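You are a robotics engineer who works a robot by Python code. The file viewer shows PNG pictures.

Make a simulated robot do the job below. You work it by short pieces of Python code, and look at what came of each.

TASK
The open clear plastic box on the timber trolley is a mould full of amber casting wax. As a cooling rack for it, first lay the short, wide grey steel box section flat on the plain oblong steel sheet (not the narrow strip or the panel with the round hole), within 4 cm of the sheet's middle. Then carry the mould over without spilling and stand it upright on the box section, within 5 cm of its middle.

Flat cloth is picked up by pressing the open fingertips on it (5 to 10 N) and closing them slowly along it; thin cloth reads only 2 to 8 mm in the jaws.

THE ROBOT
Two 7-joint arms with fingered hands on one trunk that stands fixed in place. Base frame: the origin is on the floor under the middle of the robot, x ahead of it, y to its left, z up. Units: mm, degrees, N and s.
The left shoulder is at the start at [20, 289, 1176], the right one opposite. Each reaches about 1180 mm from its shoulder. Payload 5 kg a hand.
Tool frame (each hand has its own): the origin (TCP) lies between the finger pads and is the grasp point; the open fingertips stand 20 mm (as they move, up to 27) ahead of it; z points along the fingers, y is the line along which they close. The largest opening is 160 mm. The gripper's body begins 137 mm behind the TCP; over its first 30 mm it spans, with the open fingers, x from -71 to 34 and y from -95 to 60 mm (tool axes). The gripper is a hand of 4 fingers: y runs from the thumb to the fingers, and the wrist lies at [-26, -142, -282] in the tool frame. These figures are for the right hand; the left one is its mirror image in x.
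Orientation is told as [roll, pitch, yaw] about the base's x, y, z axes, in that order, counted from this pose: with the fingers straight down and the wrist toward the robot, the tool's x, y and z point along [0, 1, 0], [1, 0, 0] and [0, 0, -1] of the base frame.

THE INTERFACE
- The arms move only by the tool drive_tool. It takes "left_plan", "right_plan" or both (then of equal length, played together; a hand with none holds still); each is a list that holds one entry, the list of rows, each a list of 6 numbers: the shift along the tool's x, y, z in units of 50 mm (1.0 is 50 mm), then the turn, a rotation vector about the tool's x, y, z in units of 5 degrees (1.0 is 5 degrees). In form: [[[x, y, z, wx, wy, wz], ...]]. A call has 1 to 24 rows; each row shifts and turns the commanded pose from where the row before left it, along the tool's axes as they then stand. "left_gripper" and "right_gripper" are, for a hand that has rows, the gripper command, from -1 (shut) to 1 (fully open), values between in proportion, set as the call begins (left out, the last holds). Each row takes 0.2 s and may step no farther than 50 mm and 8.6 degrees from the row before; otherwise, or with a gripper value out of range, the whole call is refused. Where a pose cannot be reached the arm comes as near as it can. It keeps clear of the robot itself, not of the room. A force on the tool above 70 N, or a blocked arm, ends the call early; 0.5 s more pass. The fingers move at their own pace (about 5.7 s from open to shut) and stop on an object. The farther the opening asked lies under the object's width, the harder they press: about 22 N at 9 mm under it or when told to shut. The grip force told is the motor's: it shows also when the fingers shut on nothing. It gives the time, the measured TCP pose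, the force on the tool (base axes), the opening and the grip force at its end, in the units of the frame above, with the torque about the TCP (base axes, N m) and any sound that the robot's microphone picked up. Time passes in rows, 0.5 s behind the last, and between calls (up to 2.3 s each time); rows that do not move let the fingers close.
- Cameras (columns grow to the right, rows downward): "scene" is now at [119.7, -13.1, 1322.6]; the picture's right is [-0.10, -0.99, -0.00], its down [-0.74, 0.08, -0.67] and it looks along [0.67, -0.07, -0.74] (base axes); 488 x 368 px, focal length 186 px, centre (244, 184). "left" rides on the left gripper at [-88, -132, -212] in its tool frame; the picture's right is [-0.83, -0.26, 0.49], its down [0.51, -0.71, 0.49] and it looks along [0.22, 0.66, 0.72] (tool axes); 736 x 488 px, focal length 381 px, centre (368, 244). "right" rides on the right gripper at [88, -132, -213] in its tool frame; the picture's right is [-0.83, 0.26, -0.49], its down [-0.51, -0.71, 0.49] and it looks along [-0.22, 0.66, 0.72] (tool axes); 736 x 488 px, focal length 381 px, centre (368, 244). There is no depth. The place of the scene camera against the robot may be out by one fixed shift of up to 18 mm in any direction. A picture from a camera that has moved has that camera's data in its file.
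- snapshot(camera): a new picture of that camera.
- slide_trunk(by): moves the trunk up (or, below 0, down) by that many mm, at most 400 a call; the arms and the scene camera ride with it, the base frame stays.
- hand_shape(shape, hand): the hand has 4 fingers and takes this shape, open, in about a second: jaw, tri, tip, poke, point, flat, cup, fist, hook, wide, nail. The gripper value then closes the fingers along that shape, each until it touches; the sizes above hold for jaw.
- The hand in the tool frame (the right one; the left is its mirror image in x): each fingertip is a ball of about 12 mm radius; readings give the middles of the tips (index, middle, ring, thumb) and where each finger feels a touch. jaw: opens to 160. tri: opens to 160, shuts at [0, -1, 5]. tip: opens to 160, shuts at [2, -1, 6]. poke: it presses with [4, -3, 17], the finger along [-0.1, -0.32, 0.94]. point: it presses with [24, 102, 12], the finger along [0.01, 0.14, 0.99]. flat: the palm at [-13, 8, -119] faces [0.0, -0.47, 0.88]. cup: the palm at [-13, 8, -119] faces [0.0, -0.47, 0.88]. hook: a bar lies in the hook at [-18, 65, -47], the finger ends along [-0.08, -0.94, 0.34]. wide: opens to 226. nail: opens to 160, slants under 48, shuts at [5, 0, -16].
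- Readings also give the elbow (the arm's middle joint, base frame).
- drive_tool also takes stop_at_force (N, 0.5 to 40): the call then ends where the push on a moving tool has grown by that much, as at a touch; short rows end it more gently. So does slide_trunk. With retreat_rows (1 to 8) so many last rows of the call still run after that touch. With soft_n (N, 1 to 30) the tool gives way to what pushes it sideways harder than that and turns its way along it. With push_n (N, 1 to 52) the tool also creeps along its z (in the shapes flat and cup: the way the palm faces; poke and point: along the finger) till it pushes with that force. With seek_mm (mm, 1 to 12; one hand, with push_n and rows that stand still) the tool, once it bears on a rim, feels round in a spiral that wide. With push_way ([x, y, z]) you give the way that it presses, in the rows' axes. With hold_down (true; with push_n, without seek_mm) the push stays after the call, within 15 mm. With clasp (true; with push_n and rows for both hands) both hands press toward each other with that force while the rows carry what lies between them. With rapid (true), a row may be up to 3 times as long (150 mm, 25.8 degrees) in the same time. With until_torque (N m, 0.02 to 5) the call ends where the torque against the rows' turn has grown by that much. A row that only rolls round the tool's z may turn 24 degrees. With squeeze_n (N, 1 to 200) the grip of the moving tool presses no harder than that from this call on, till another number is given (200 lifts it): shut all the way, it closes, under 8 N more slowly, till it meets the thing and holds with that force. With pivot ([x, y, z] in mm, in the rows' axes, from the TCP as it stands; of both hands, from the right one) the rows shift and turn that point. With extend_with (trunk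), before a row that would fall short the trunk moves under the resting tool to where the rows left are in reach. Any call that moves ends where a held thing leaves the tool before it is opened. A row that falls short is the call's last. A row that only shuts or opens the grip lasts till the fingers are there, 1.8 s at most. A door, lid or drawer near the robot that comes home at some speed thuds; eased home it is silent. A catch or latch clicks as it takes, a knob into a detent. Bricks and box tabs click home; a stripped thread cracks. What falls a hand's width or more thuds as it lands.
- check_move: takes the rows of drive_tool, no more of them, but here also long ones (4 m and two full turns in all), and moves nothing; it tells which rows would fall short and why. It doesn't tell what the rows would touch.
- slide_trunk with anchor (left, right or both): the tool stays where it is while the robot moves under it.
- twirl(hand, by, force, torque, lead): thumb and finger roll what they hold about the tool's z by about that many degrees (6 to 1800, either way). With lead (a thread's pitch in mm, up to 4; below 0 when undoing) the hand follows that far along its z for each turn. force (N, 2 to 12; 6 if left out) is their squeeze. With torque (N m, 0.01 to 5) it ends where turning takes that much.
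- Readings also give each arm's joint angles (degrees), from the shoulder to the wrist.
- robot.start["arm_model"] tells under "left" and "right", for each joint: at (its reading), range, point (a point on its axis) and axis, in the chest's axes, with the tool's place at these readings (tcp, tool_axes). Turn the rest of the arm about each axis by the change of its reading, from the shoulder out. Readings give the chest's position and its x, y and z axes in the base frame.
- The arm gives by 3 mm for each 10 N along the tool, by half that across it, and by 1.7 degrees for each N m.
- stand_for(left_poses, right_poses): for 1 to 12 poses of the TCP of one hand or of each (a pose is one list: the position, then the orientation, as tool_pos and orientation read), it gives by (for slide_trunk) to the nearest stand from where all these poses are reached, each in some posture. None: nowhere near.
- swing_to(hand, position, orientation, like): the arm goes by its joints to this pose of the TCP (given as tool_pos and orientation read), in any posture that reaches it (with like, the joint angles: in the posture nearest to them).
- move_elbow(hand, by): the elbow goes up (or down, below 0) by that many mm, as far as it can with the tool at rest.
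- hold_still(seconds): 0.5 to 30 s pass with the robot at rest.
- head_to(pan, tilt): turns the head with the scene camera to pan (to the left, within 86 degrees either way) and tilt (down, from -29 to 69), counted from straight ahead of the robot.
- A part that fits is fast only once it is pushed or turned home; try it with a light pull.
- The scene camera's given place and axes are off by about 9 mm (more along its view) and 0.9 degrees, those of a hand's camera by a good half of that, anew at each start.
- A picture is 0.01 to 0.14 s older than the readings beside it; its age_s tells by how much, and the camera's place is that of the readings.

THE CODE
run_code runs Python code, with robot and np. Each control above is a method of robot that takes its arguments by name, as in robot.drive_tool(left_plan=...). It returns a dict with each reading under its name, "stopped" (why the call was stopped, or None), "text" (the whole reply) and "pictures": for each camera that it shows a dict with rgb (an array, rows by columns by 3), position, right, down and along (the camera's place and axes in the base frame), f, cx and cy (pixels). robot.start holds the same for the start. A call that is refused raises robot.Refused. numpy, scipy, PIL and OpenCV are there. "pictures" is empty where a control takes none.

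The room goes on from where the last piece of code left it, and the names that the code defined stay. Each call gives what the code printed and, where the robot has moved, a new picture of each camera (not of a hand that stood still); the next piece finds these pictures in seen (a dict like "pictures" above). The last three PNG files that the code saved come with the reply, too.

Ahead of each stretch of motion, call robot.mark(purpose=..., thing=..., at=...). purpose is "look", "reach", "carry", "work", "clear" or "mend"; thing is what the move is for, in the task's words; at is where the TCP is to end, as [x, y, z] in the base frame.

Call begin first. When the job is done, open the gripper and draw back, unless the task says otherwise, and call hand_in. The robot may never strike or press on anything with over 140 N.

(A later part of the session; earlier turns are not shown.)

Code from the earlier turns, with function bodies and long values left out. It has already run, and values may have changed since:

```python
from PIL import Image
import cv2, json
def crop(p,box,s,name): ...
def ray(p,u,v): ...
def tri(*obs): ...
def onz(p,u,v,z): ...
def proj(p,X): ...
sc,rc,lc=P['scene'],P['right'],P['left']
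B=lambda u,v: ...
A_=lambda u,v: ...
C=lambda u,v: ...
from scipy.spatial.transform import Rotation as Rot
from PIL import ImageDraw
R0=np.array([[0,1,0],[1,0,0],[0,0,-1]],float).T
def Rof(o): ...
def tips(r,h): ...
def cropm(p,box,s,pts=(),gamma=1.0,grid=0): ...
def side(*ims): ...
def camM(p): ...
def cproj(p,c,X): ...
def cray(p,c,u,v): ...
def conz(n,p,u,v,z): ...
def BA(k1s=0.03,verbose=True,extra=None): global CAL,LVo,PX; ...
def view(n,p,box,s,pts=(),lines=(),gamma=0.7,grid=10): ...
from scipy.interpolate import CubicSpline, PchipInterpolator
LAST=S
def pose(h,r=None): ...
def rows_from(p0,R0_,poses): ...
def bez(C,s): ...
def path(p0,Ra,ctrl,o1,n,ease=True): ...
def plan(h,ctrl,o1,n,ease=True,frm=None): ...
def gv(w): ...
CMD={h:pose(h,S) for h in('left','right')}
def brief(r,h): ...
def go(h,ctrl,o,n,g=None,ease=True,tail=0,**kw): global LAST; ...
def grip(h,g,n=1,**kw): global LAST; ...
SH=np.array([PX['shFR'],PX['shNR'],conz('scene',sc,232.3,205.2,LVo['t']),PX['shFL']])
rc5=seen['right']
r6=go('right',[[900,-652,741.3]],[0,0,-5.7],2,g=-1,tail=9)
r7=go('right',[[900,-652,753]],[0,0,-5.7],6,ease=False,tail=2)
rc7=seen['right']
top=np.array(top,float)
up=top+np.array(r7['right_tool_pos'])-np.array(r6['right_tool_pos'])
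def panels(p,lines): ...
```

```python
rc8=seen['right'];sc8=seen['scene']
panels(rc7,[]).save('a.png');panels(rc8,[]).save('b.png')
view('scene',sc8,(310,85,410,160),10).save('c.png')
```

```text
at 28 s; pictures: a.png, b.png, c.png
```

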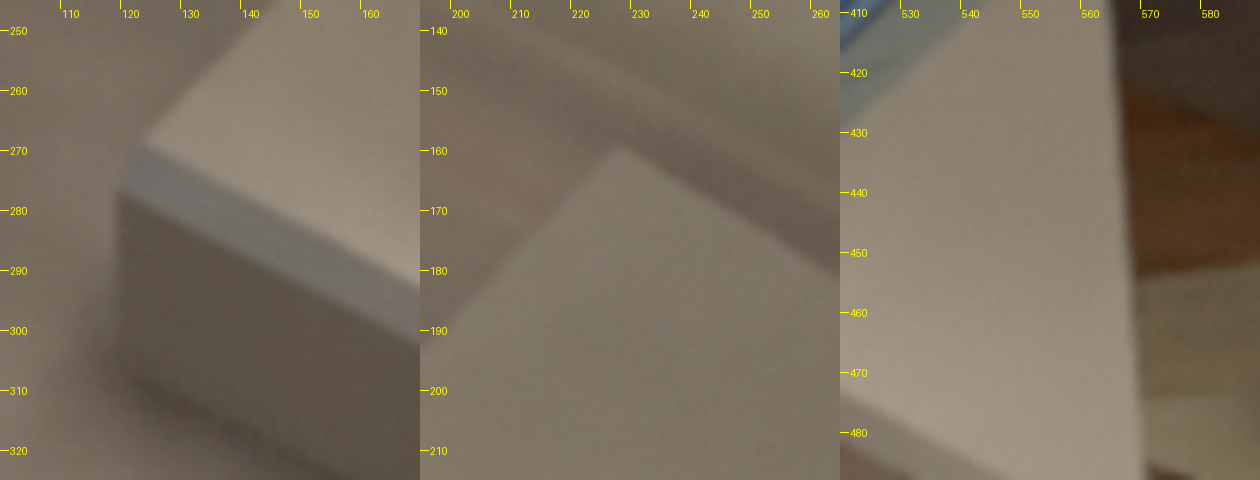

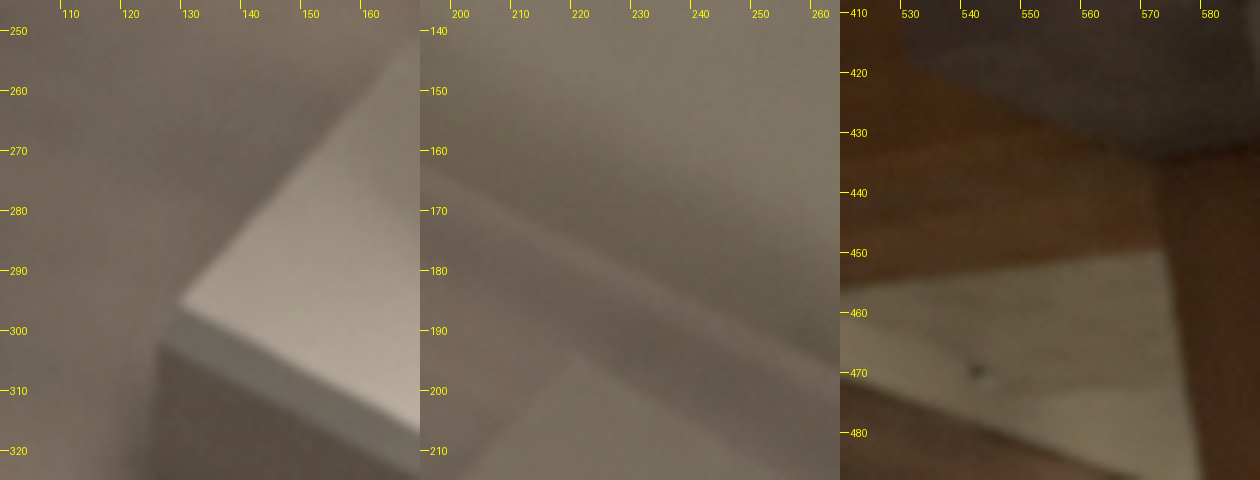

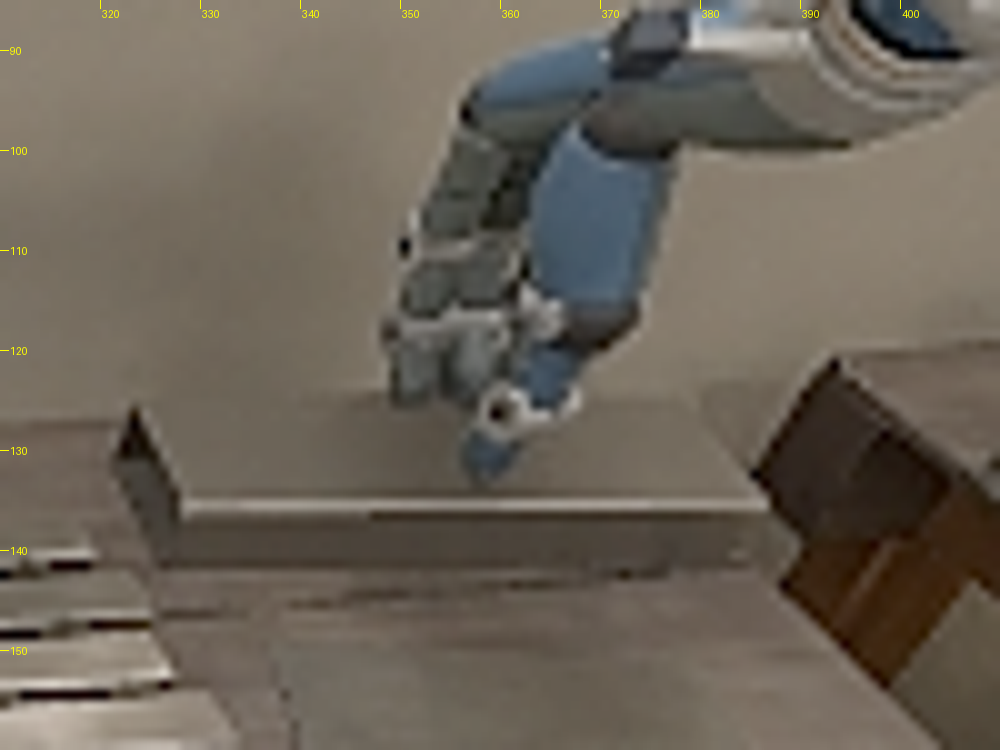

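```python
def gray(p): return cv2.GaussianBlur(cv2.cvtColor(p['rgb'],cv2.COLOR_RGB2GRAY),(0,0),1.0)
def track(pa,pb,pts,win=31,guess=None):
    a=np.array(pts,np.float32).reshape(-1,1,2)-0.5
    g=a.copy() if guess is None else np.array(guess,np.float32).reshape(-1,1,2)-0.5
    b,st,e=cv2.calcOpticalFlowPyrLK(gray(pa),gray(pb),a,g,winSize=(win,win),maxLevel=1,flags=cv2.OPTFLOW_USE_INITIAL_FLOW,criteria=(3,100,0.001),minEigThreshold=1e-7)
    return b.reshape(-1,2)+0.5
pts={'panel':(102,442,723),'bar':(53,212,744),'seam':(60,357,720),'trol2':(622,353,723),'boxNL':(122.5,266.5,757),'boxFL':(229,156,757),'boxR':(567,470,757),'trol2b':(715,420,735)}
tb=track(rc5,rc7,[v[:2] for v in pts.values()])
for (k,v),b in zip(pts.items(),tb):
    X=conz('right',rc5,*v);print(k,X,'obs',(b-v[:2]).round(1),'pred static',(cproj(rc7,CAL['right'],X)-v[:2]).round(1))
view('right',rc5,(0,130,736,488),2,grid=20).save('a.png');view('right',rc7,(0,130,736,488),2,grid=20).save('b.png')
view('right',rc8,(0,130,736,488),2,lines=[top],pts=[PX['paFL'],PX['b5F']],grid=20).save('c.png')
```

```text
panel [ 803.8 -531.5  723. ] obs [ 3.4 -2.2] pred static [ 5.7 -4.2]
bar [ 886.7 -460.1  744. ] obs [4.2 4.5] pred static [5.6 2.6]
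seam [ 831.7 -496.3  720. ] obs [3.6 0.3] pred static [ 6.4 -1.3]
trol2 [1006.3 -952.5  723. ] obs [-2.5  0.5] pred static [-3.2 -1.8]
boxNL [ 867.9 -503.1  757. ] obs [1.7 2. ] pred static [4.2 1.4]
boxFL [ 963.5 -514.6  757. ] obs [-1.1  3.3] pred static [0.9 2.4]
boxR [ 852.6 -792.   757. ] obs [ 2.6 -1.6] pred static [-5.6 -4. ]
trol2b [  969.7 -1070.6   735. ] obs [-7.8 -9. ] pred static [-4.3 -2.6]
at 28 s; pictures: a.png, b.png, c.png
```

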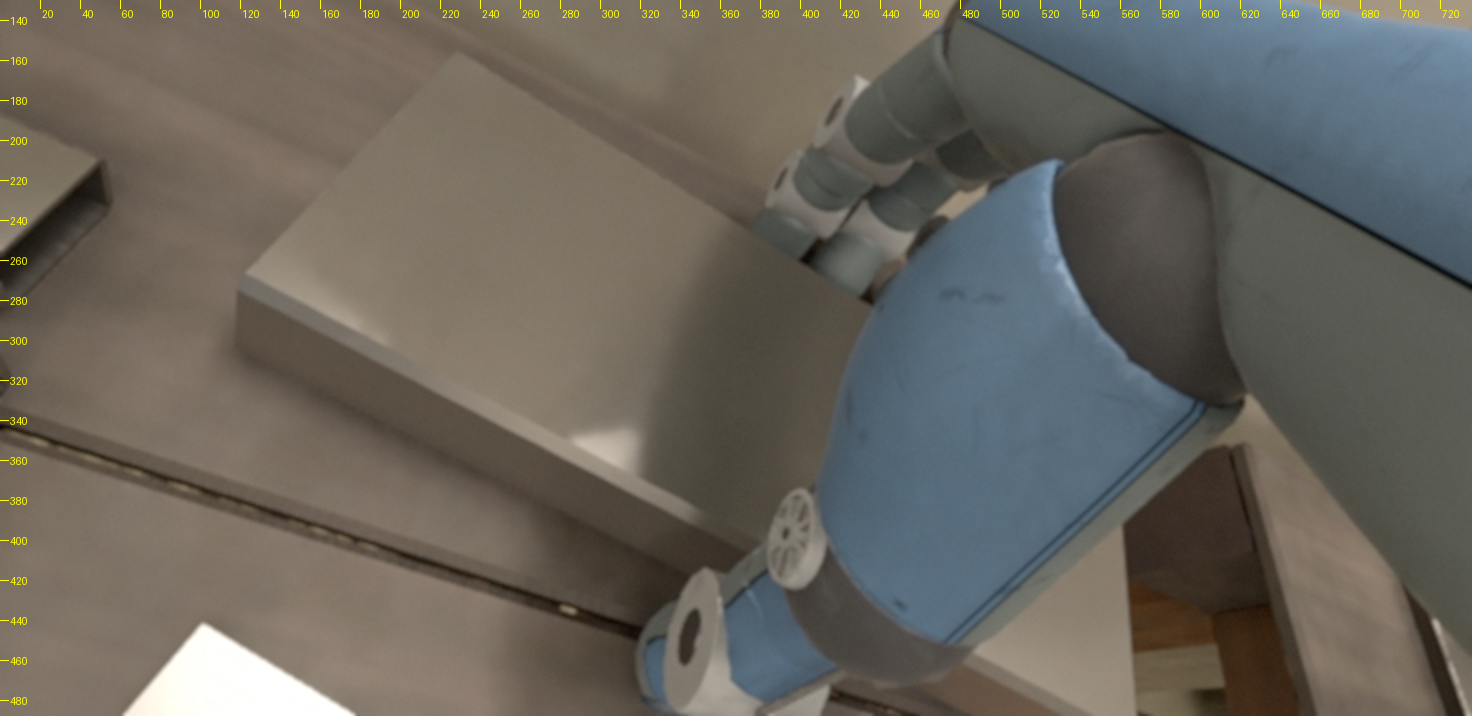

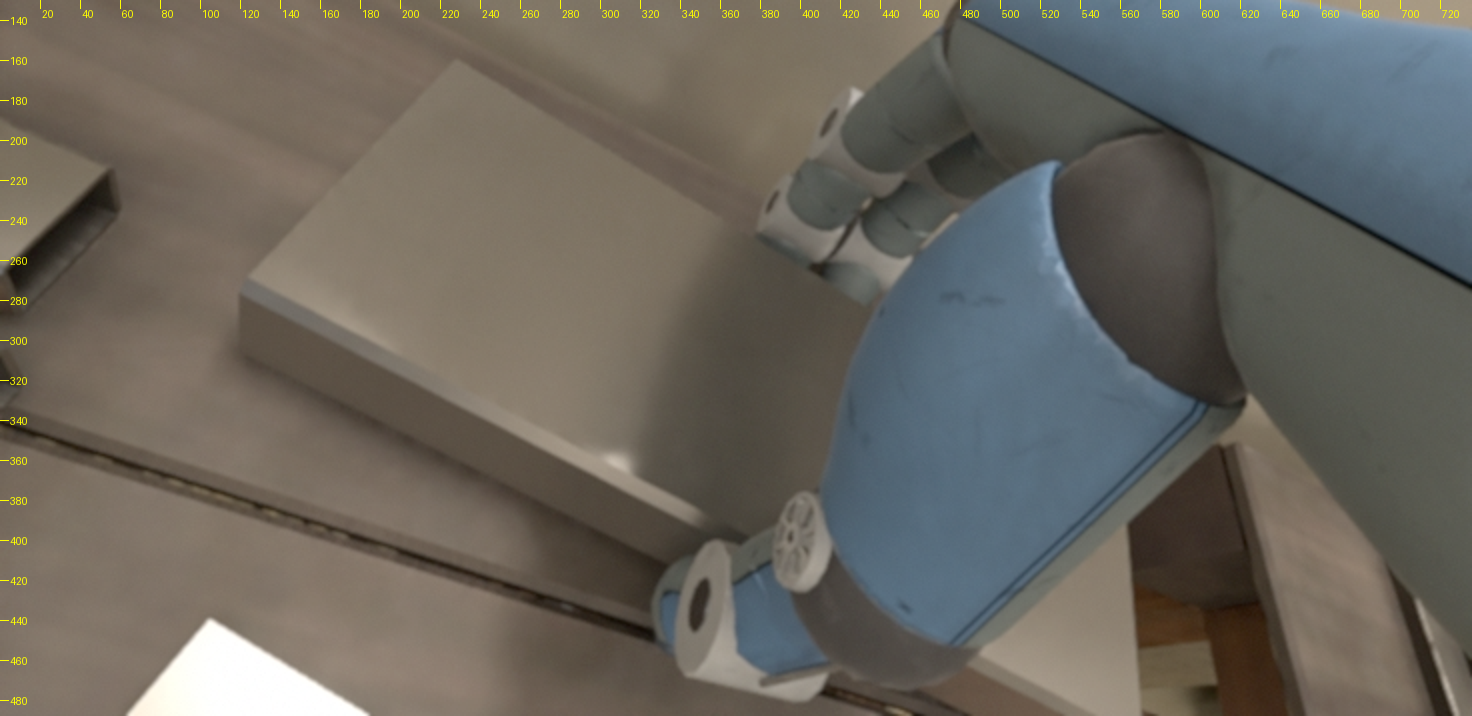

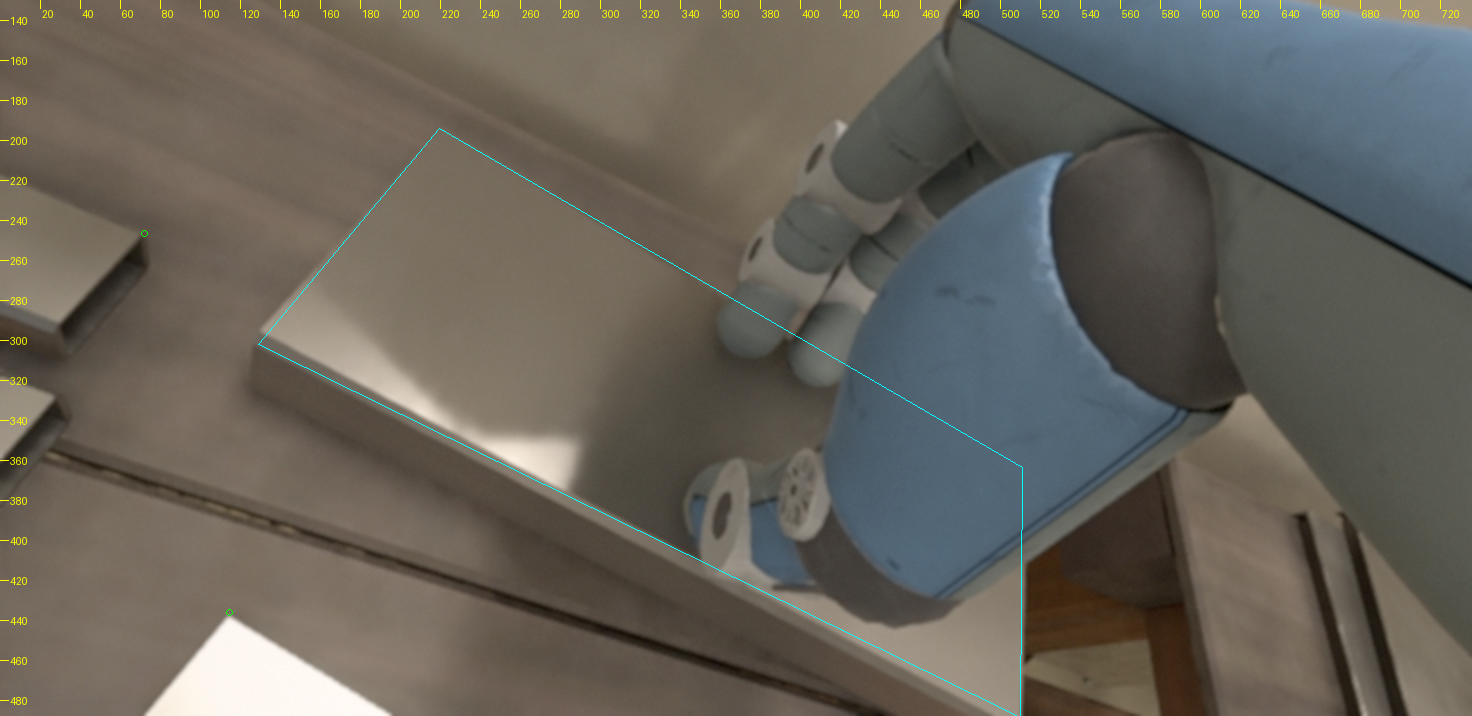

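```python
zt=LVo['t']
for n,uv in dict(paNR=(412,209),paFR=(380,153),paRseam=(389,168.5),tabNR=(443,199),tabFR=(365.5,123.3),tabNL=(99.3,236.2),tabFL=(140.5,142.3)).items(): print(n,conz('scene',sc,*uv,zt))
print('panel far edge',conz('right',rc,415,322,zt))
PANEL=np.array([PX['paFL'],PX['paNL'],conz('scene',sc,412,209,zt),conz('scene',sc,412,209,zt)+PX['paFL']-PX['paNL']]);print(PANEL)
# key states of the trailing edge: x,y,yaw,tilt
K=np.array([[884,-794,-5.7,7],[872,-768,12,7],[825,-718,27,7],[720,-622,29,7],[625,-528,19,7],[590,-450,7,7],[587,-400,2,7],[587,-347,-1,7]],float)
def hand_of(k,sag=5,L=222):
    R=Rot.from_euler('xyz',[k[3],0,k[2]],degrees=True).as_matrix()
    return np.array([k[0],k[1],720+sag])+R@[0,L,21],R@R0
hs=np.array([hand_of(k)[0] for k in K])
sK=np.r_[0,np.cumsum(np.maximum(np.linalg.norm(np.diff(hs,axis=0),axis=1),np.linalg.norm(np.diff(K[:,:2],axis=0),axis=1)))];print(sK,hs.round())
KF=PchipInterpolator(sK,K)
im=Image.new('RGB',(1100,700),'white');d=ImageDraw.Draw(im);f=lambda X:(100-X[1],1050-X[0])
d.polygon([f(x) for x in PANEL],outline='blue');d.polygon([f(x) for x in SH],outline='blue')
d.rectangle([f((1000,100)),f((466,-795))],outline='brown')
for x0,y0 in[(660,-459),(708,-470),(755,-460),(803,-470),(851,-460)]: d.rectangle([f((x0+39,100)),f((x0,y0))],fill='gray')
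for s in np.linspace(0,sK[-1],16):
    k=KF(s);R=Rot.from_euler('z',k[2],degrees=True).as_matrix()[:2,:2]
    c=[k[:2]+R@v for v in([50,0],[-50,0],[-50,283],[50,283])]
    d.polygon([f(x) for x in c],outline='green');d.line([f(c[0]),f(c[1])],fill='red',width=2)
im.save('a.png')
ps=[(np.array([906,-572,783.]),Rof([0,0,-5.7])),(np.array([906,-572,741.]),Rof([0,0,-5.7]))]+[hand_of(KF(s)) for s in np.linspace(0,sK[-1],20)]+[hand_of([587,-347,-1,0],0)]
print(robot.check_move(right_plan=[rows_from(*CMD['right'],ps)])['text'])
```

```text
paNR [ 436.7 -651.5  723.2]
paFR [ 747.7 -722.1  723.2]
paRseam [ 643.9 -699.1  723.2]
tabNR [ 463.5 -796.8  723.2]
tabFR [1003.6 -794.7  723.2]
tabNL [466.6 456.2 723.2]
tabFL [1002.1  452.4  723.2]
panel far edge [ 758.3 -718.7  723.2]
[[ 804.35315132 -531.61334274  723.32063742]
 [ 484.99763973 -454.17833742  723.09948547]
 [ 436.7        -651.5         723.2       ]
 [ 756.0555116  -728.93500532  723.42115196]]
[  0.          82.00596311 187.27330081 332.26670764 465.91175992 554.64902535 608.55077954 662.86055121] [[ 906. -577.  773.]
 [ 827. -555.  773.]
 [ 726. -524.  773.]
 [ 614. -432.  773.]
 [ 554. -322.  773.]
 [ 563. -234.  773.]
 [ 579. -182.  773.]
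 [ 591. -129.  773.]]
every row is in reach
right fingertips at the last pose, as now bent (base frame): [[602.0, -115.0, 732.0], [606.0, -144.0, 732.0], [611.0, -173.0, 739.0], [573.0, -123.0, 734.0]]
at 30 s; pictures: scene, right, a.png
```

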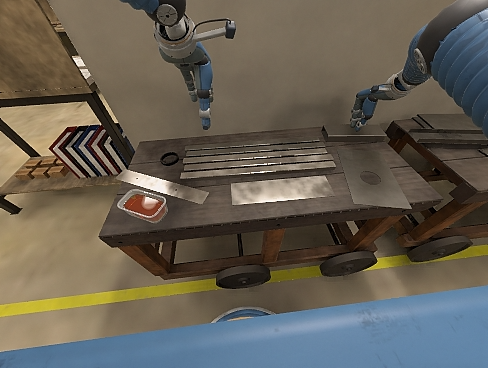

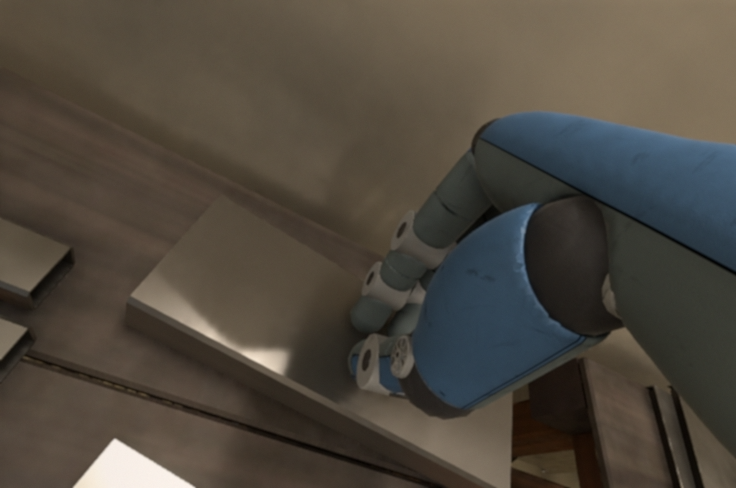

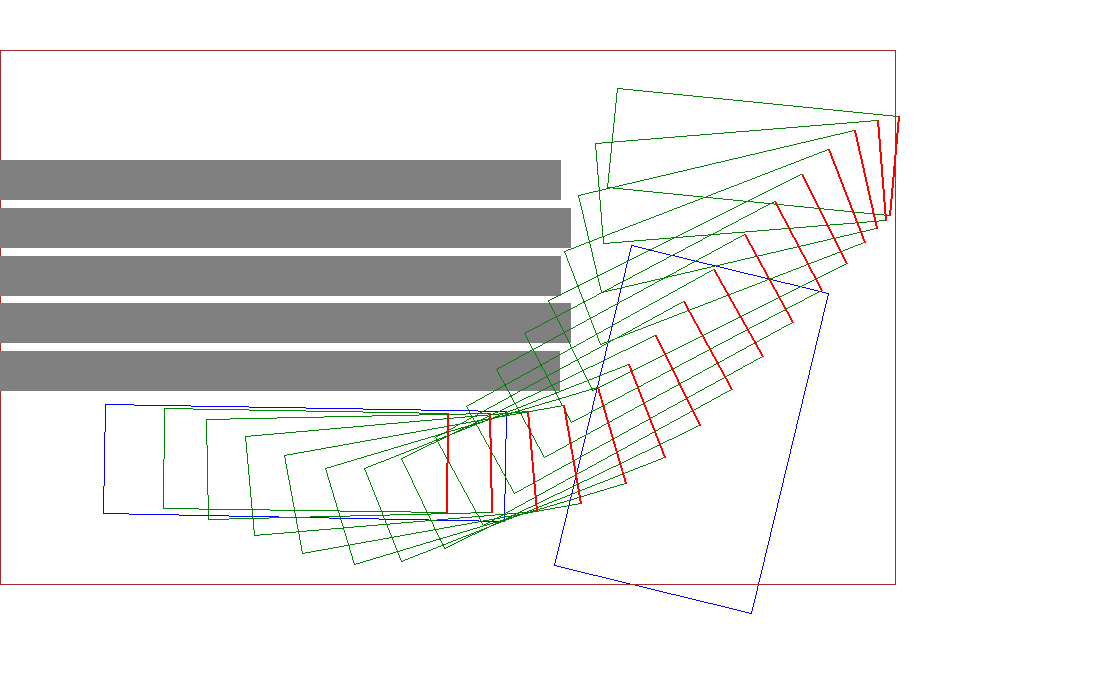

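```python
BARS=[(660,-459),(708,-470),(755,-460),(803,-470),(851,-460)]
def setK(K):
    global sK,KF
    K=np.array(K,float);hs=np.array([hand_of(k)[0] for k in K])
    sK=np.r_[0,np.cumsum(np.maximum(np.linalg.norm(np.diff(hs,axis=0),axis=1),np.linalg.norm(np.diff(K[:,:2],axis=0),axis=1)))];print(sK.round(),hs.round().tolist())
    KF=PchipInterpolator(sK,K)
    im=Image.new('RGB',(1100,700),'white');d=ImageDraw.Draw(im);f=lambda X:(100-X[1],1050-X[0])
    d.polygon([f(x) for x in PANEL],outline='blue');d.polygon([f(x) for x in SH],outline='blue')
    d.rectangle([f((1000,100)),f((466,-795))],outline='brown');d.ellipse([f((637,-547)),f((562,-622))],outline='blue')
    for x0,y0 in BARS: d.rectangle([f((x0+39,100)),f((x0,y0))],fill='gray')
    for s in np.linspace(0,sK[-1],22):
        k=KF(s);R=Rot.from_euler('z',k[2],degrees=True).as_matrix()[:2,:2]
        c=[k[:2]+R@v for v in([50,0],[-50,0],[-50,283],[50,283])]
        d.polygon([f(x) for x in c],outline='green');d.line([f(c[0]),f(c[1])],fill='red',width=2)
        d.line([f(k[:2]+R@[76,162]),f(k[:2]+R@[76,246])],fill='magenta')
        v=KF(s,1);print(round(s),k.round(),'slip',round(np.degrees(np.arctan2(-v[0],v[1]))-k[2]))
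    im.save('a.png')
setK([[884,-794,-5.7,7],[878,-781,18,7],[838,-750,40,7],[738,-680,44,7],[640,-590,30,7],[590,-490,10,7],[584,-415,0,7],[585,-347,-1,7]])
ps=[(np.array([906,-572,783.]),Rof([0,0,-5.7])),(np.array([906,-572,741.]),Rof([0,0,-5.7]))]+[hand_of(KF(s)) for s in np.linspace(0,sK[-1],20)]+[hand_of([585,-347,-1,0],0)]
print(robot.check_move(right_plan=[rows_from(*CMD['right'],ps)])['text'])
```

```text
[  0.  95. 208. 334. 468. 596. 681. 749.] [[906.0, -577.0, 773.0], [811.0, -574.0, 773.0], [698.0, -583.0, 773.0], [587.0, -523.0, 773.0], [531.0, -401.0, 773.0], [552.0, -276.0, 773.0], [584.0, -197.0, 773.0], [589.0, -129.0, 773.0]]
0 [ 884. -794.   -6.    7.] slip 6
36 [ 883. -790.    4.    7.] slip 19
71 [ 880. -785.   13.    7.] slip 16
107 [ 876. -779.   21.    7.] slip 21
143 [ 867. -770.   29.    7.] slip 24
178 [ 852. -760.   37.    7.] slip 18
214 [ 835. -748.   40.    7.] slip 14
250 [ 811. -731.   42.    7.] slip 14
285 [ 780. -710.   43.    7.] slip 12
321 [ 749. -688.   44.    7.] slip 9
357 [ 721. -666.   43.    7.] slip 8
392 [ 692. -643.   40.    7.] slip 10
428 [ 665. -619.   36.    7.] slip 10
464 [ 643. -594.   31.    7.] slip 6
499 [ 624. -567.   26.    7.] slip 8
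535 [ 608. -540.   20.    7.] slip 9
570 [ 595. -511.   14.    7.] slip 5
606 [ 589. -482.    9.    7.] slip -1
642 [ 586. -451.    3.    7.] slip 1
677 [ 584. -418.    0.    7.] slip 0
713 [ 584. -383.   -1.    7.] slip 0
749 [ 585. -347.   -1.    7.] slip -1
every row is in reach
right fingertips at the last pose, as now bent (base frame): [[600.0, -115.0, 731.0], [604.0, -144.0, 731.0], [609.0, -173.0, 739.0], [571.0, -123.0, 733.0]]
at 30 s; pictures: scene, a.png
```

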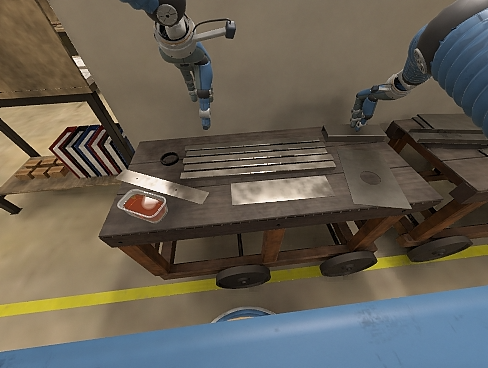

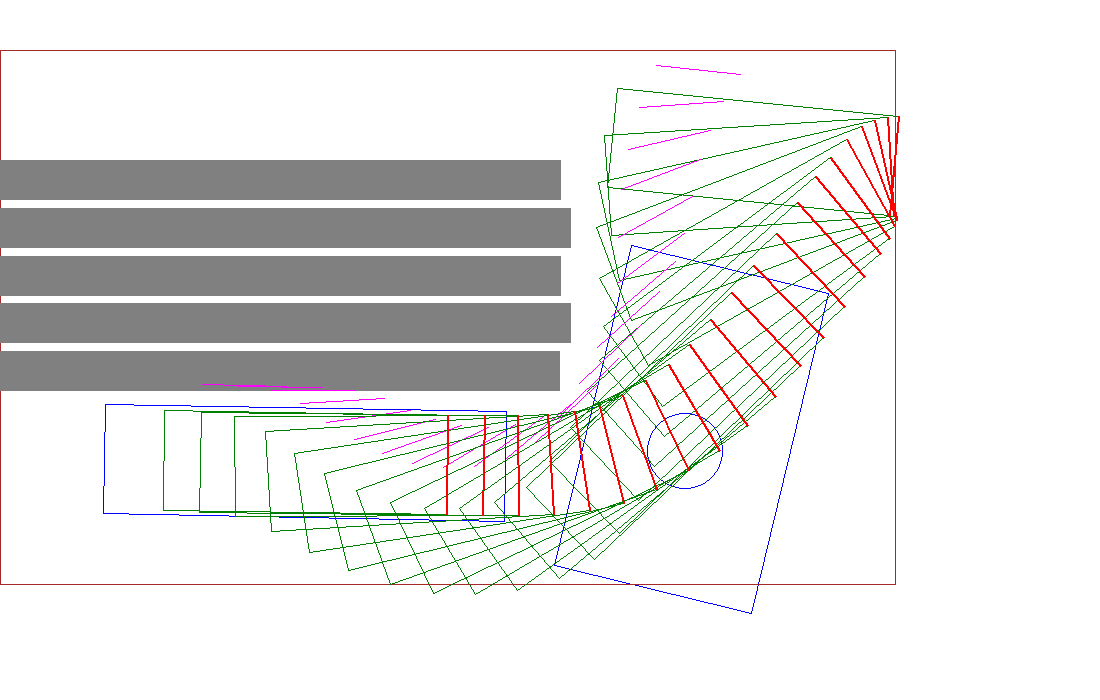

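```python
robot.mark(purpose='mend',thing='grey steel box section',at=[906,-572,741])
r9=go('right',[[906,-572,783]],[0,0,-5.7],19,g=gv(124))
if r9['right_gripper_width']>114:
    r9=go('right',[[906,-572,741]],[0,0,-5.7],10,stop_at_force=4)
    if r9['right_tool_pos'][2]<746:
        r10=grip('right',-1,n=8)
```

```text
t 34.6 stopped None
  right_tool_pos: [907.0, -572.7, 781.4]
  right_orientation: [-0.2, 0.3, -5.9]
  right_ft_force: [0.7, 0.6, 0.1]
  right_wrist_torque: [-0.05, -0.07, 0.0]
  right_gripper_width: 121.7
  right_grip_force: 0.0
  right_shape: jaw
  right_fingertips: [[10.1, 74.0, 5.3], [-19.3, 74.1, 6.0], [-48.9, 75.0, 0.6], [-0.4, -75.3, 4.5]]
  right_joint angles: [102.4, 4.0, -43.7, 55.0, -94.2, 37.0, 117.4]
  right_elbow: [459.3, -344.0, 1244.8]
  right joints allow a turn about the tool's z of: [30.0, -30.0]
  trunk travel left (down, up): [-176.0, 514.0]
  chest position: [11.9, -2.3, 1173.8]
t 37.2 stopped None
  right_tool_pos: [906.6, -571.8, 741.2]
  right_orientation: [-0.2, 0.0, -5.7]
  right_ft_force: [0.0, -0.7, 1.7]
  right_wrist_torque: [-0.04, -0.13, -0.04]
  right_gripper_width: 121.8
  right_grip_force: 0.0
  right_shape: jaw
  right_fingertips: [[10.1, 74.0, 5.3], [-19.3, 74.1, 6.0], [-48.9, 75.0, 0.6], [-0.4, -75.3, 4.5]]
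  right_touch: [-, [-12.1, 75.2, 21.0], -, -]
  right_joint angles: [98.8, 5.0, -42.3, 52.7, -92.1, 35.0, 115.8]
  right_elbow: [462.8, -351.4, 1215.7]
  right joints allow a turn about the tool's z of: [30.0, -30.0]
  trunk travel left (down, up): [-176.0, 514.0]
  chest position: [11.6, -2.2, 1173.8]
t 40.3 stopped None
  right_tool_pos: [907.6, -572.4, 741.7]
  right_orientation: [-0.1, 0.0, -5.7]
  right_ft_force: [2.8, 0.0, 1.2]
  right_mean force: [1.48, -0.5, 1.52]
  right_wrist_torque: [0.02, -0.12, 0.1]
  right_gripper_width: 92.2
  right_grip_force: 21.8
  right_shape: jaw
  right_fingertips: [[10.0, 59.4, 6.6], [-18.7, 58.6, 6.2], [-48.2, 58.2, 0.5], [0.1, -61.2, 4.0]]
  right_touch: [[11.5, 49.8, 7.1], [-17.7, 50.8, 8.6], [-48.3, 47.4, 0.0], [-0.2, -51.4, 4.2]]
  right_joint angles: [98.7, 5.2, -42.3, 52.3, -92.1, 35.2, 115.8]
  right_elbow: [460.7, -350.4, 1217.2]
  right joints allow a turn about the tool's z of: [30.0, -30.0]
  trunk travel left (down, up): [-176.0, 514.0]
  chest position: [11.9, -2.3, 1173.8]
at 40 s; pictures: scene, right
```

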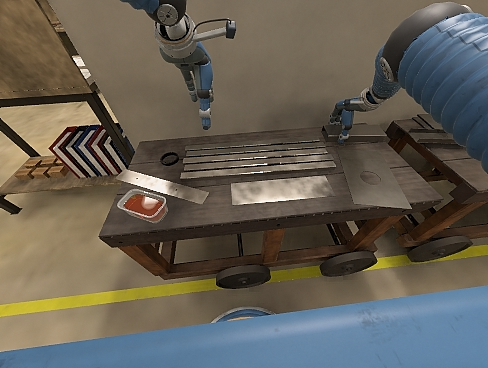

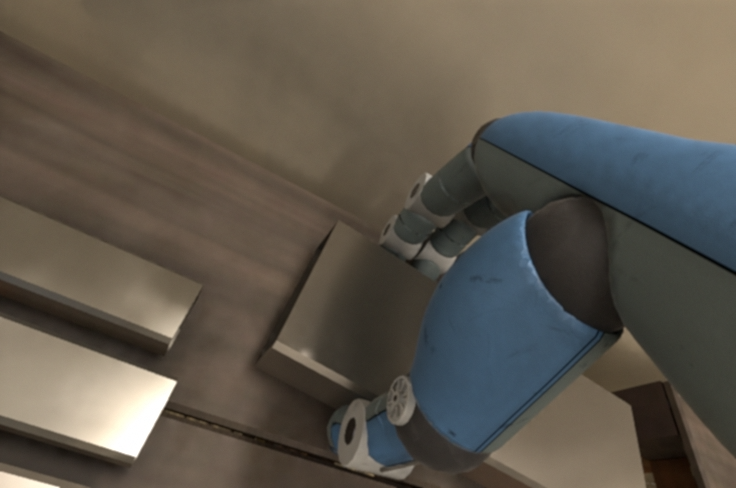

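```python
rc10=seen['right'];sc10=seen['scene']
def run(h,ps,g=None,tail=0,**kw):
    global LAST
    a={h+'_plan':[rows_from(*CMD[h],ps)+[[0.]*6]*tail]}
    if g is not None:a[h+'_gripper']=g
    r=robot.drive_tool(**a,**kw);LAST=r
    CMD[h]=pose(h,r) if r['stopped'] else ps[-1]
    brief(r,h);return r
ez=lambda n:[(1-np.cos(np.pi*i/n))/2 for i in range(1,n+1)]
def snap(c): return robot.snapshot(camera=c)['pictures'][c]
robot.mark(purpose='carry',thing='grey steel box section',at=[583,-125,743])
r11=run('right',[hand_of([884,-793,-5.7,7*e],sag=min(5,20*e)) for e in ez(9)])
rc11=snap('right')
BP=[(339,222),(277,341),(630,405)]
print(track(rc10,rc11,BP,21)-BP)
def pan2(p): return side(view('right',p,(250,310,320,390),6),view('right',p,(305,190,375,270),6),view('right',p,(595,370,665,450),6))
def stack(*ims):
    o=Image.new('RGB',(max(i.width for i in ims),sum(i.height for i in ims)));y=0
    for i in ims:o.paste(i,(0,y));y+=i.height
    return o
stack(pan2(rc10),pan2(rc11)).save('a.png')
```

```text
t 42.5 stopped None
  right_tool_pos: [905.8, -576.5, 772.3]
  right_orientation: [7.1, 0.2, -5.8]
  right_ft_force: [0.5, -0.3, -10.9]
  right_wrist_torque: [0.05, -0.36, 0.01]
  right_gripper_width: 91.9
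  right_grip_force: 21.5
  right_shape: jaw
  right_fingertips: [[10.0, 58.7, 6.2], [-18.7, 58.6, 6.2], [-48.3, 57.1, 0.4], [0.0, -61.8, 4.8]]
  right_touch: [[10.6, 48.7, 6.0], [-18.6, 48.0, 6.3], [-47.7, 47.1, 0.4], [-0.1, -51.2, 3.7]]
  right_joint angles: [100.4, 8.8, -42.0, 50.1, -92.7, 42.2, 118.6]
  right_elbow: [455.8, -385.9, 1224.8]
  right joints allow a turn about the tool's z of: [30.0, -20.0]
  trunk travel left (down, up): [-176.0, 514.0]
  chest position: [11.9, -3.2, 1173.2]
[[ 0.4588623   0.3263092 ]
 [ 3.6907959  -5.00271606]
 [-5.5880127   1.06231689]]
at 43 s; pictures: scene, right, a.png
```

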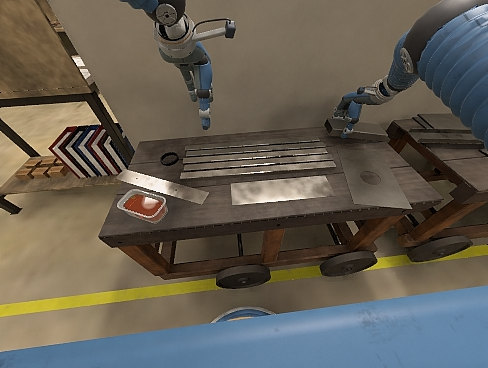

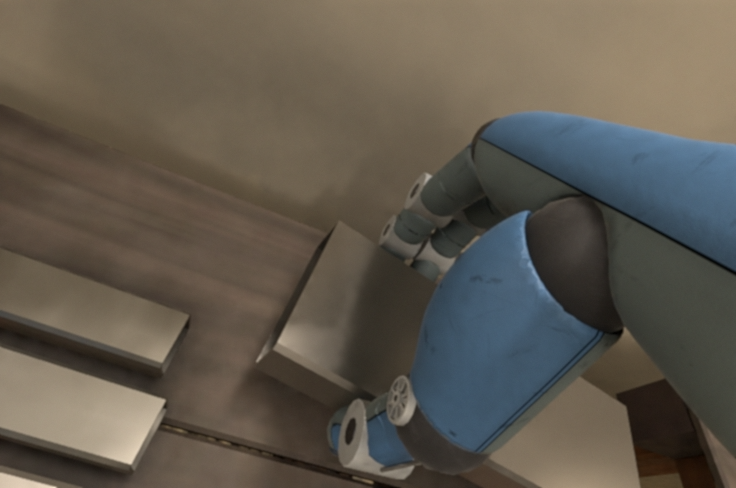

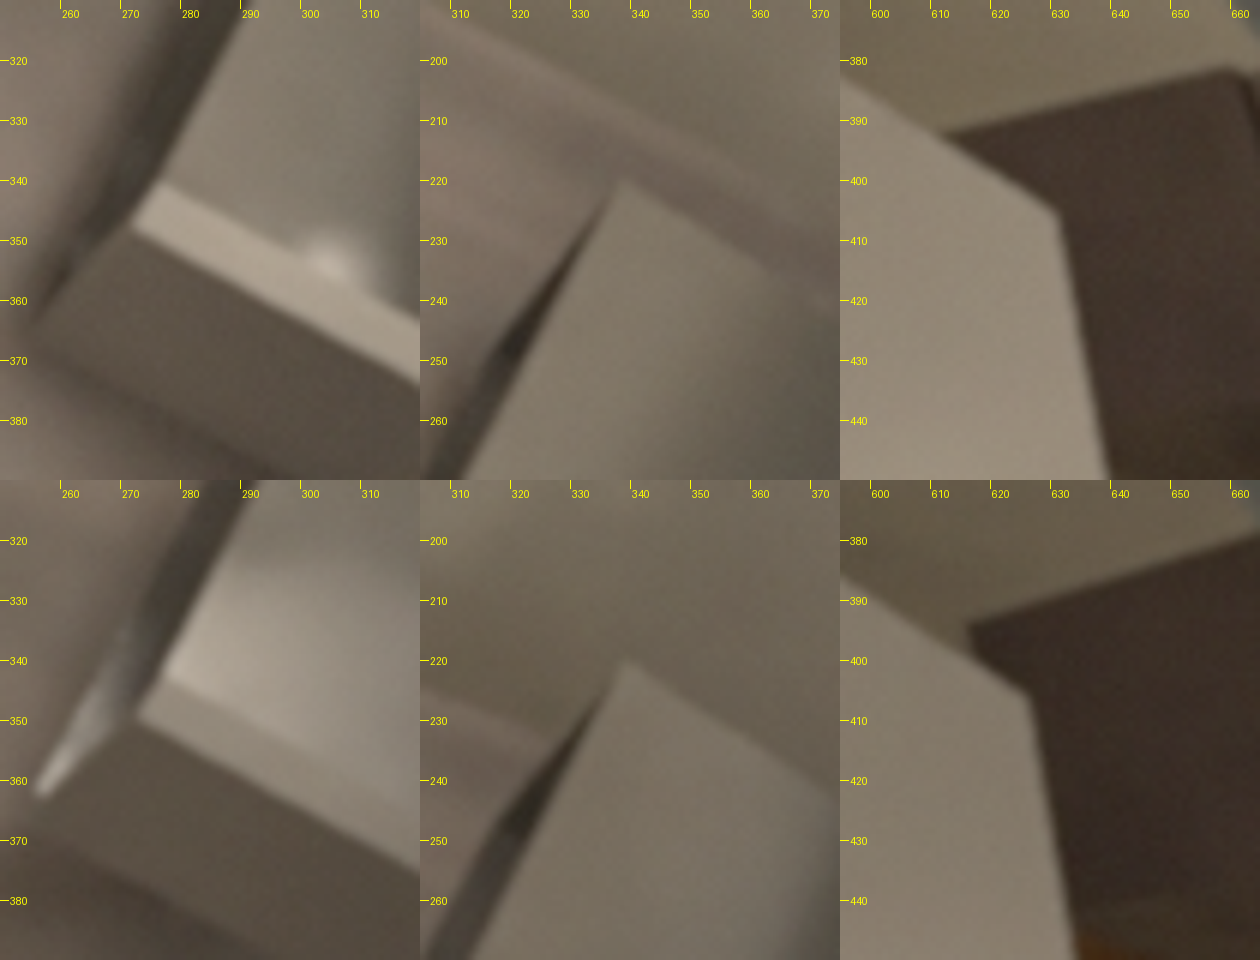

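```python
r12=run('right',[hand_of(KF(305*e),sag=4) for e in ez(24)])
rc12=snap('right');sc12=snap('scene')
stack(pan2(rc11),pan2(rc12)).save('a.png')
cl=lambda Q:list(Q)+[Q[0]]
view('scene',sc12,(290,110,450,220),8,pts=list(PANEL)).save('b.png')
```

```text
t 48.7 stopped None
  right_tool_pos: [611.9, -541.3, 771.6]
  right_orientation: [7.2, 0.1, 43.8]
  right_ft_force: [-1.4, 0.6, -10.5]
  right_wrist_torque: [-0.07, -0.04, 0.01]
  right_gripper_width: 91.8
  right_grip_force: 22.4
  right_shape: jaw
  right_fingertips: [[10.0, 58.7, 6.2], [-20.0, 58.2, 6.3], [-48.3, 57.1, 0.4], [0.0, -61.8, 4.8]]
  right_touch: [[11.3, 49.9, 5.6], [-18.8, 47.9, 5.5], [-46.8, 47.8, 0.1], [-0.7, -52.4, 5.8]]
  right_joint angles: [118.0, 14.7, -38.1, 88.7, -101.0, 66.5, 49.1]
  right_elbow: [411.0, -423.9, 1349.3]
  right joints allow a turn about the tool's z of: [250.0, -270.0]
  trunk travel left (down, up): [-176.0, 514.0]
  chest position: [10.1, -4.2, 1172.9]
at 49 s; pictures: scene, right, a.png, b.png
```

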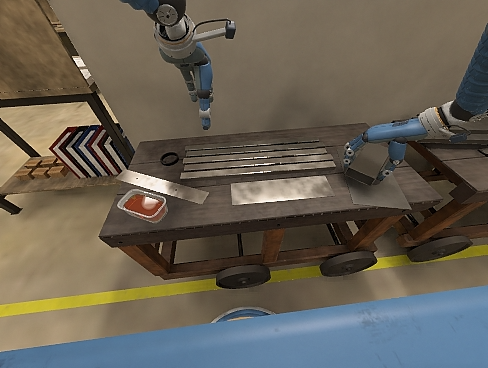

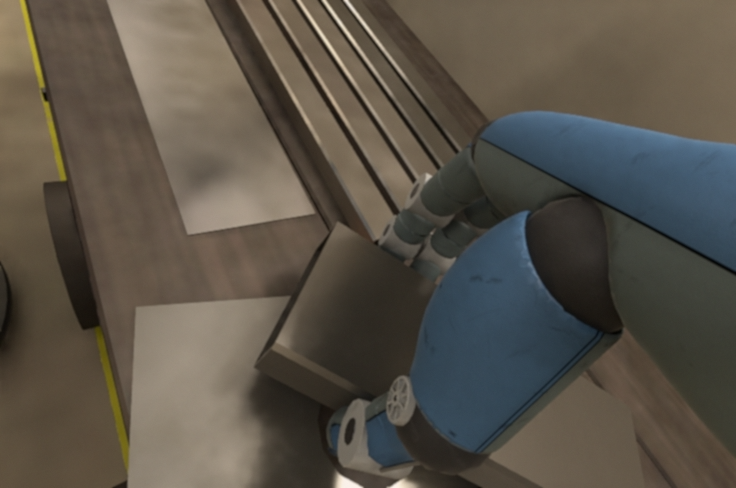

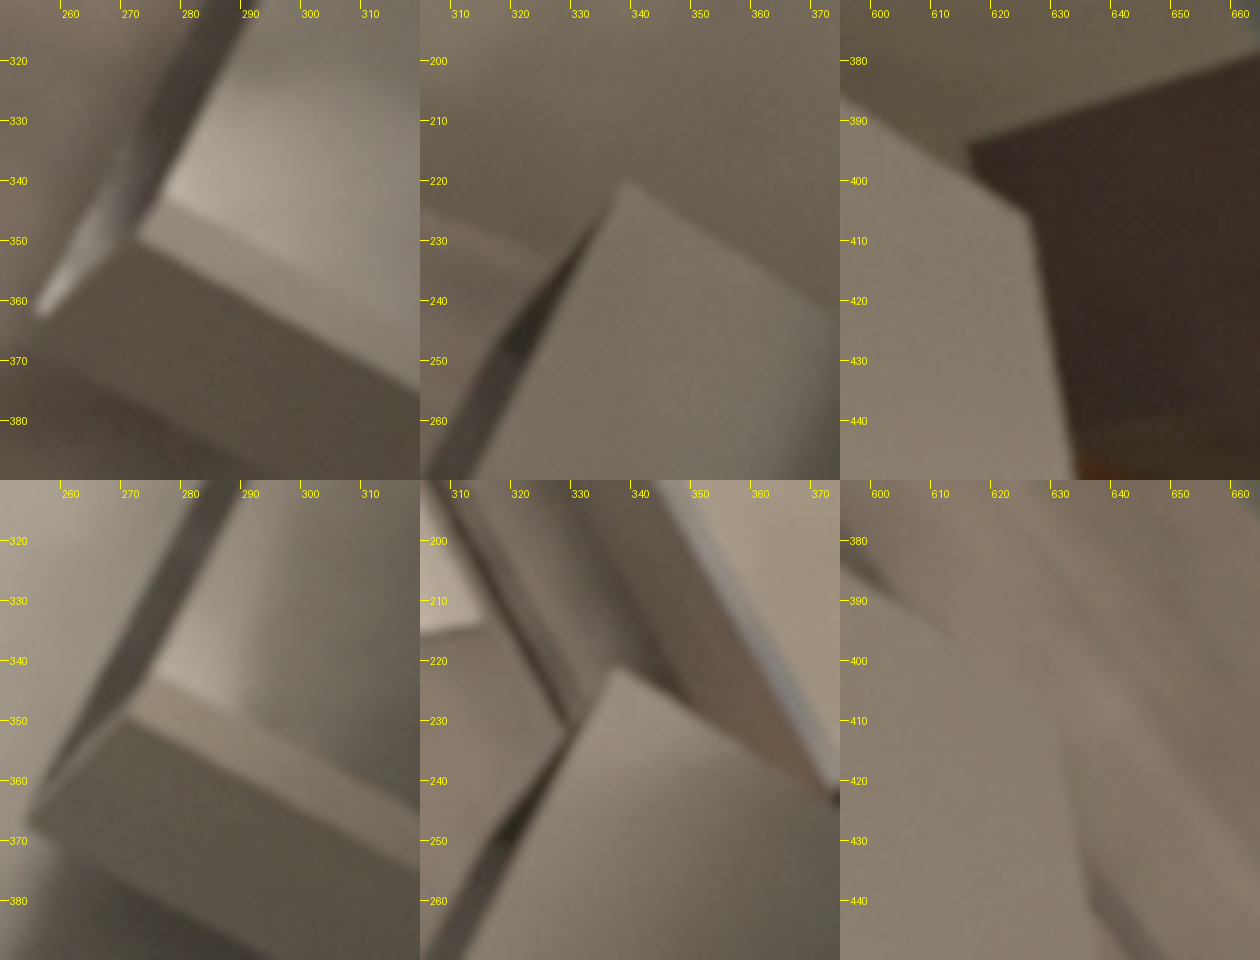

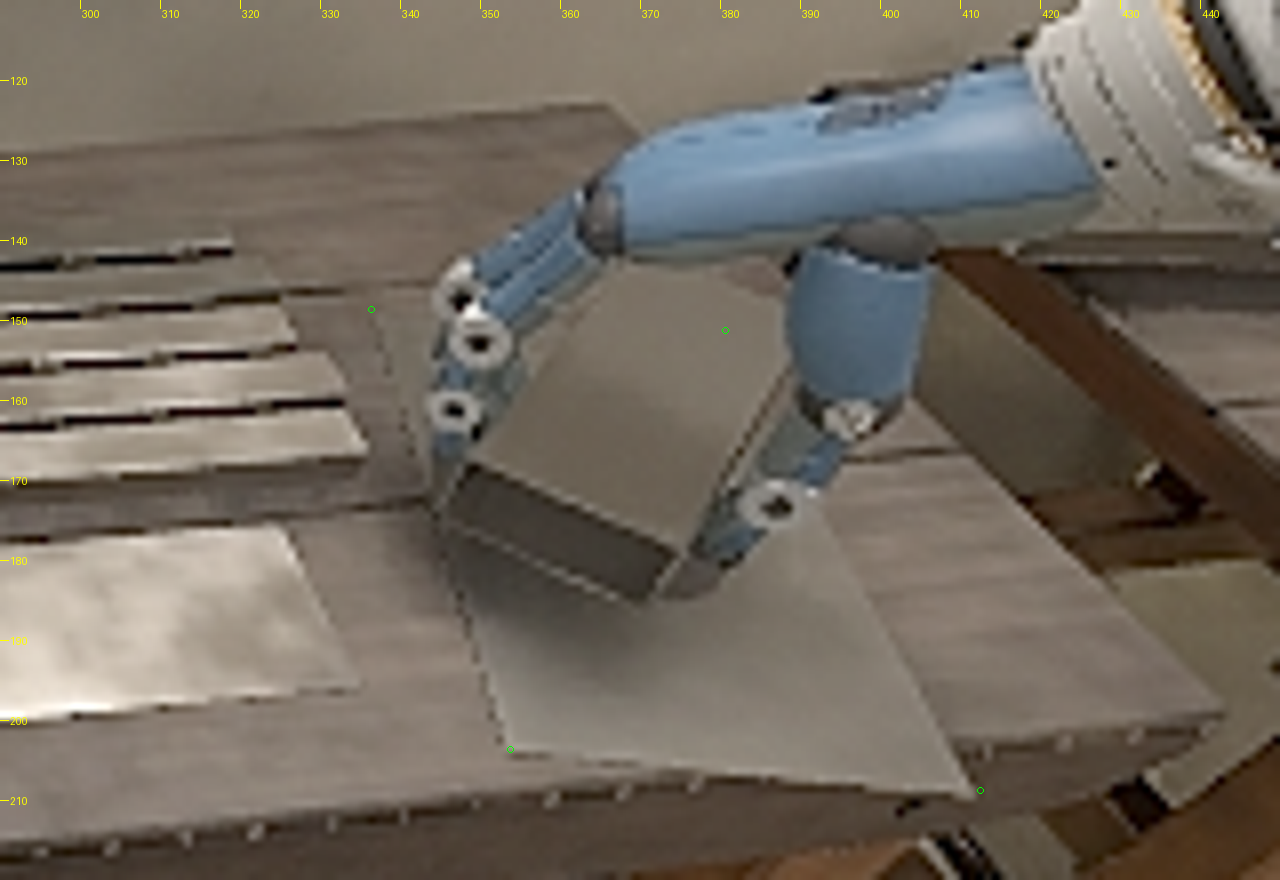

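```python
view('right',rc12,(80,0,420,330),4,pts=list(PANEL[1:2])+list(SH[:2]),lines=[cl(SH)],grid=20).save('a.png')
for z in(723.2,721):
  for n,uv in dict(paNL=(134.5,307),shNR=(189,235),shFR=(315.5,213.7),shN=(108,0),shF=(204,0)).items(): print(n,conz('right',rc12,*uv,z))
for uv in[(344.5,190),(374,241)]: print('bar',conz('right',rc12,*uv,741))
print('bar left end (scene)',conz('scene',sc,180.3,179,744))
```

```text
paNL [ 483.9 -455.8  723.2]
shNR [ 529.8 -408.3  723.2]
shFR [ 638.7 -409.9  723.2]
shN [535.8 -93.3 723.2]
shF [642.8 -63.5 723.2]
paNL [ 483.9 -454.7  721. ]
shNR [ 530.3 -406.8  721. ]
shFR [ 640.1 -408.4  721. ]
shN [536.3 -89.2 721. ]
shF [644.2 -59.2 721. ]
bar [ 668.2 -401.4  741. ]
bar [ 667.6 -461.1  741. ]
bar left end (scene) [681.3 201.7 744. ]
at 49 s; pictures: a.png
```

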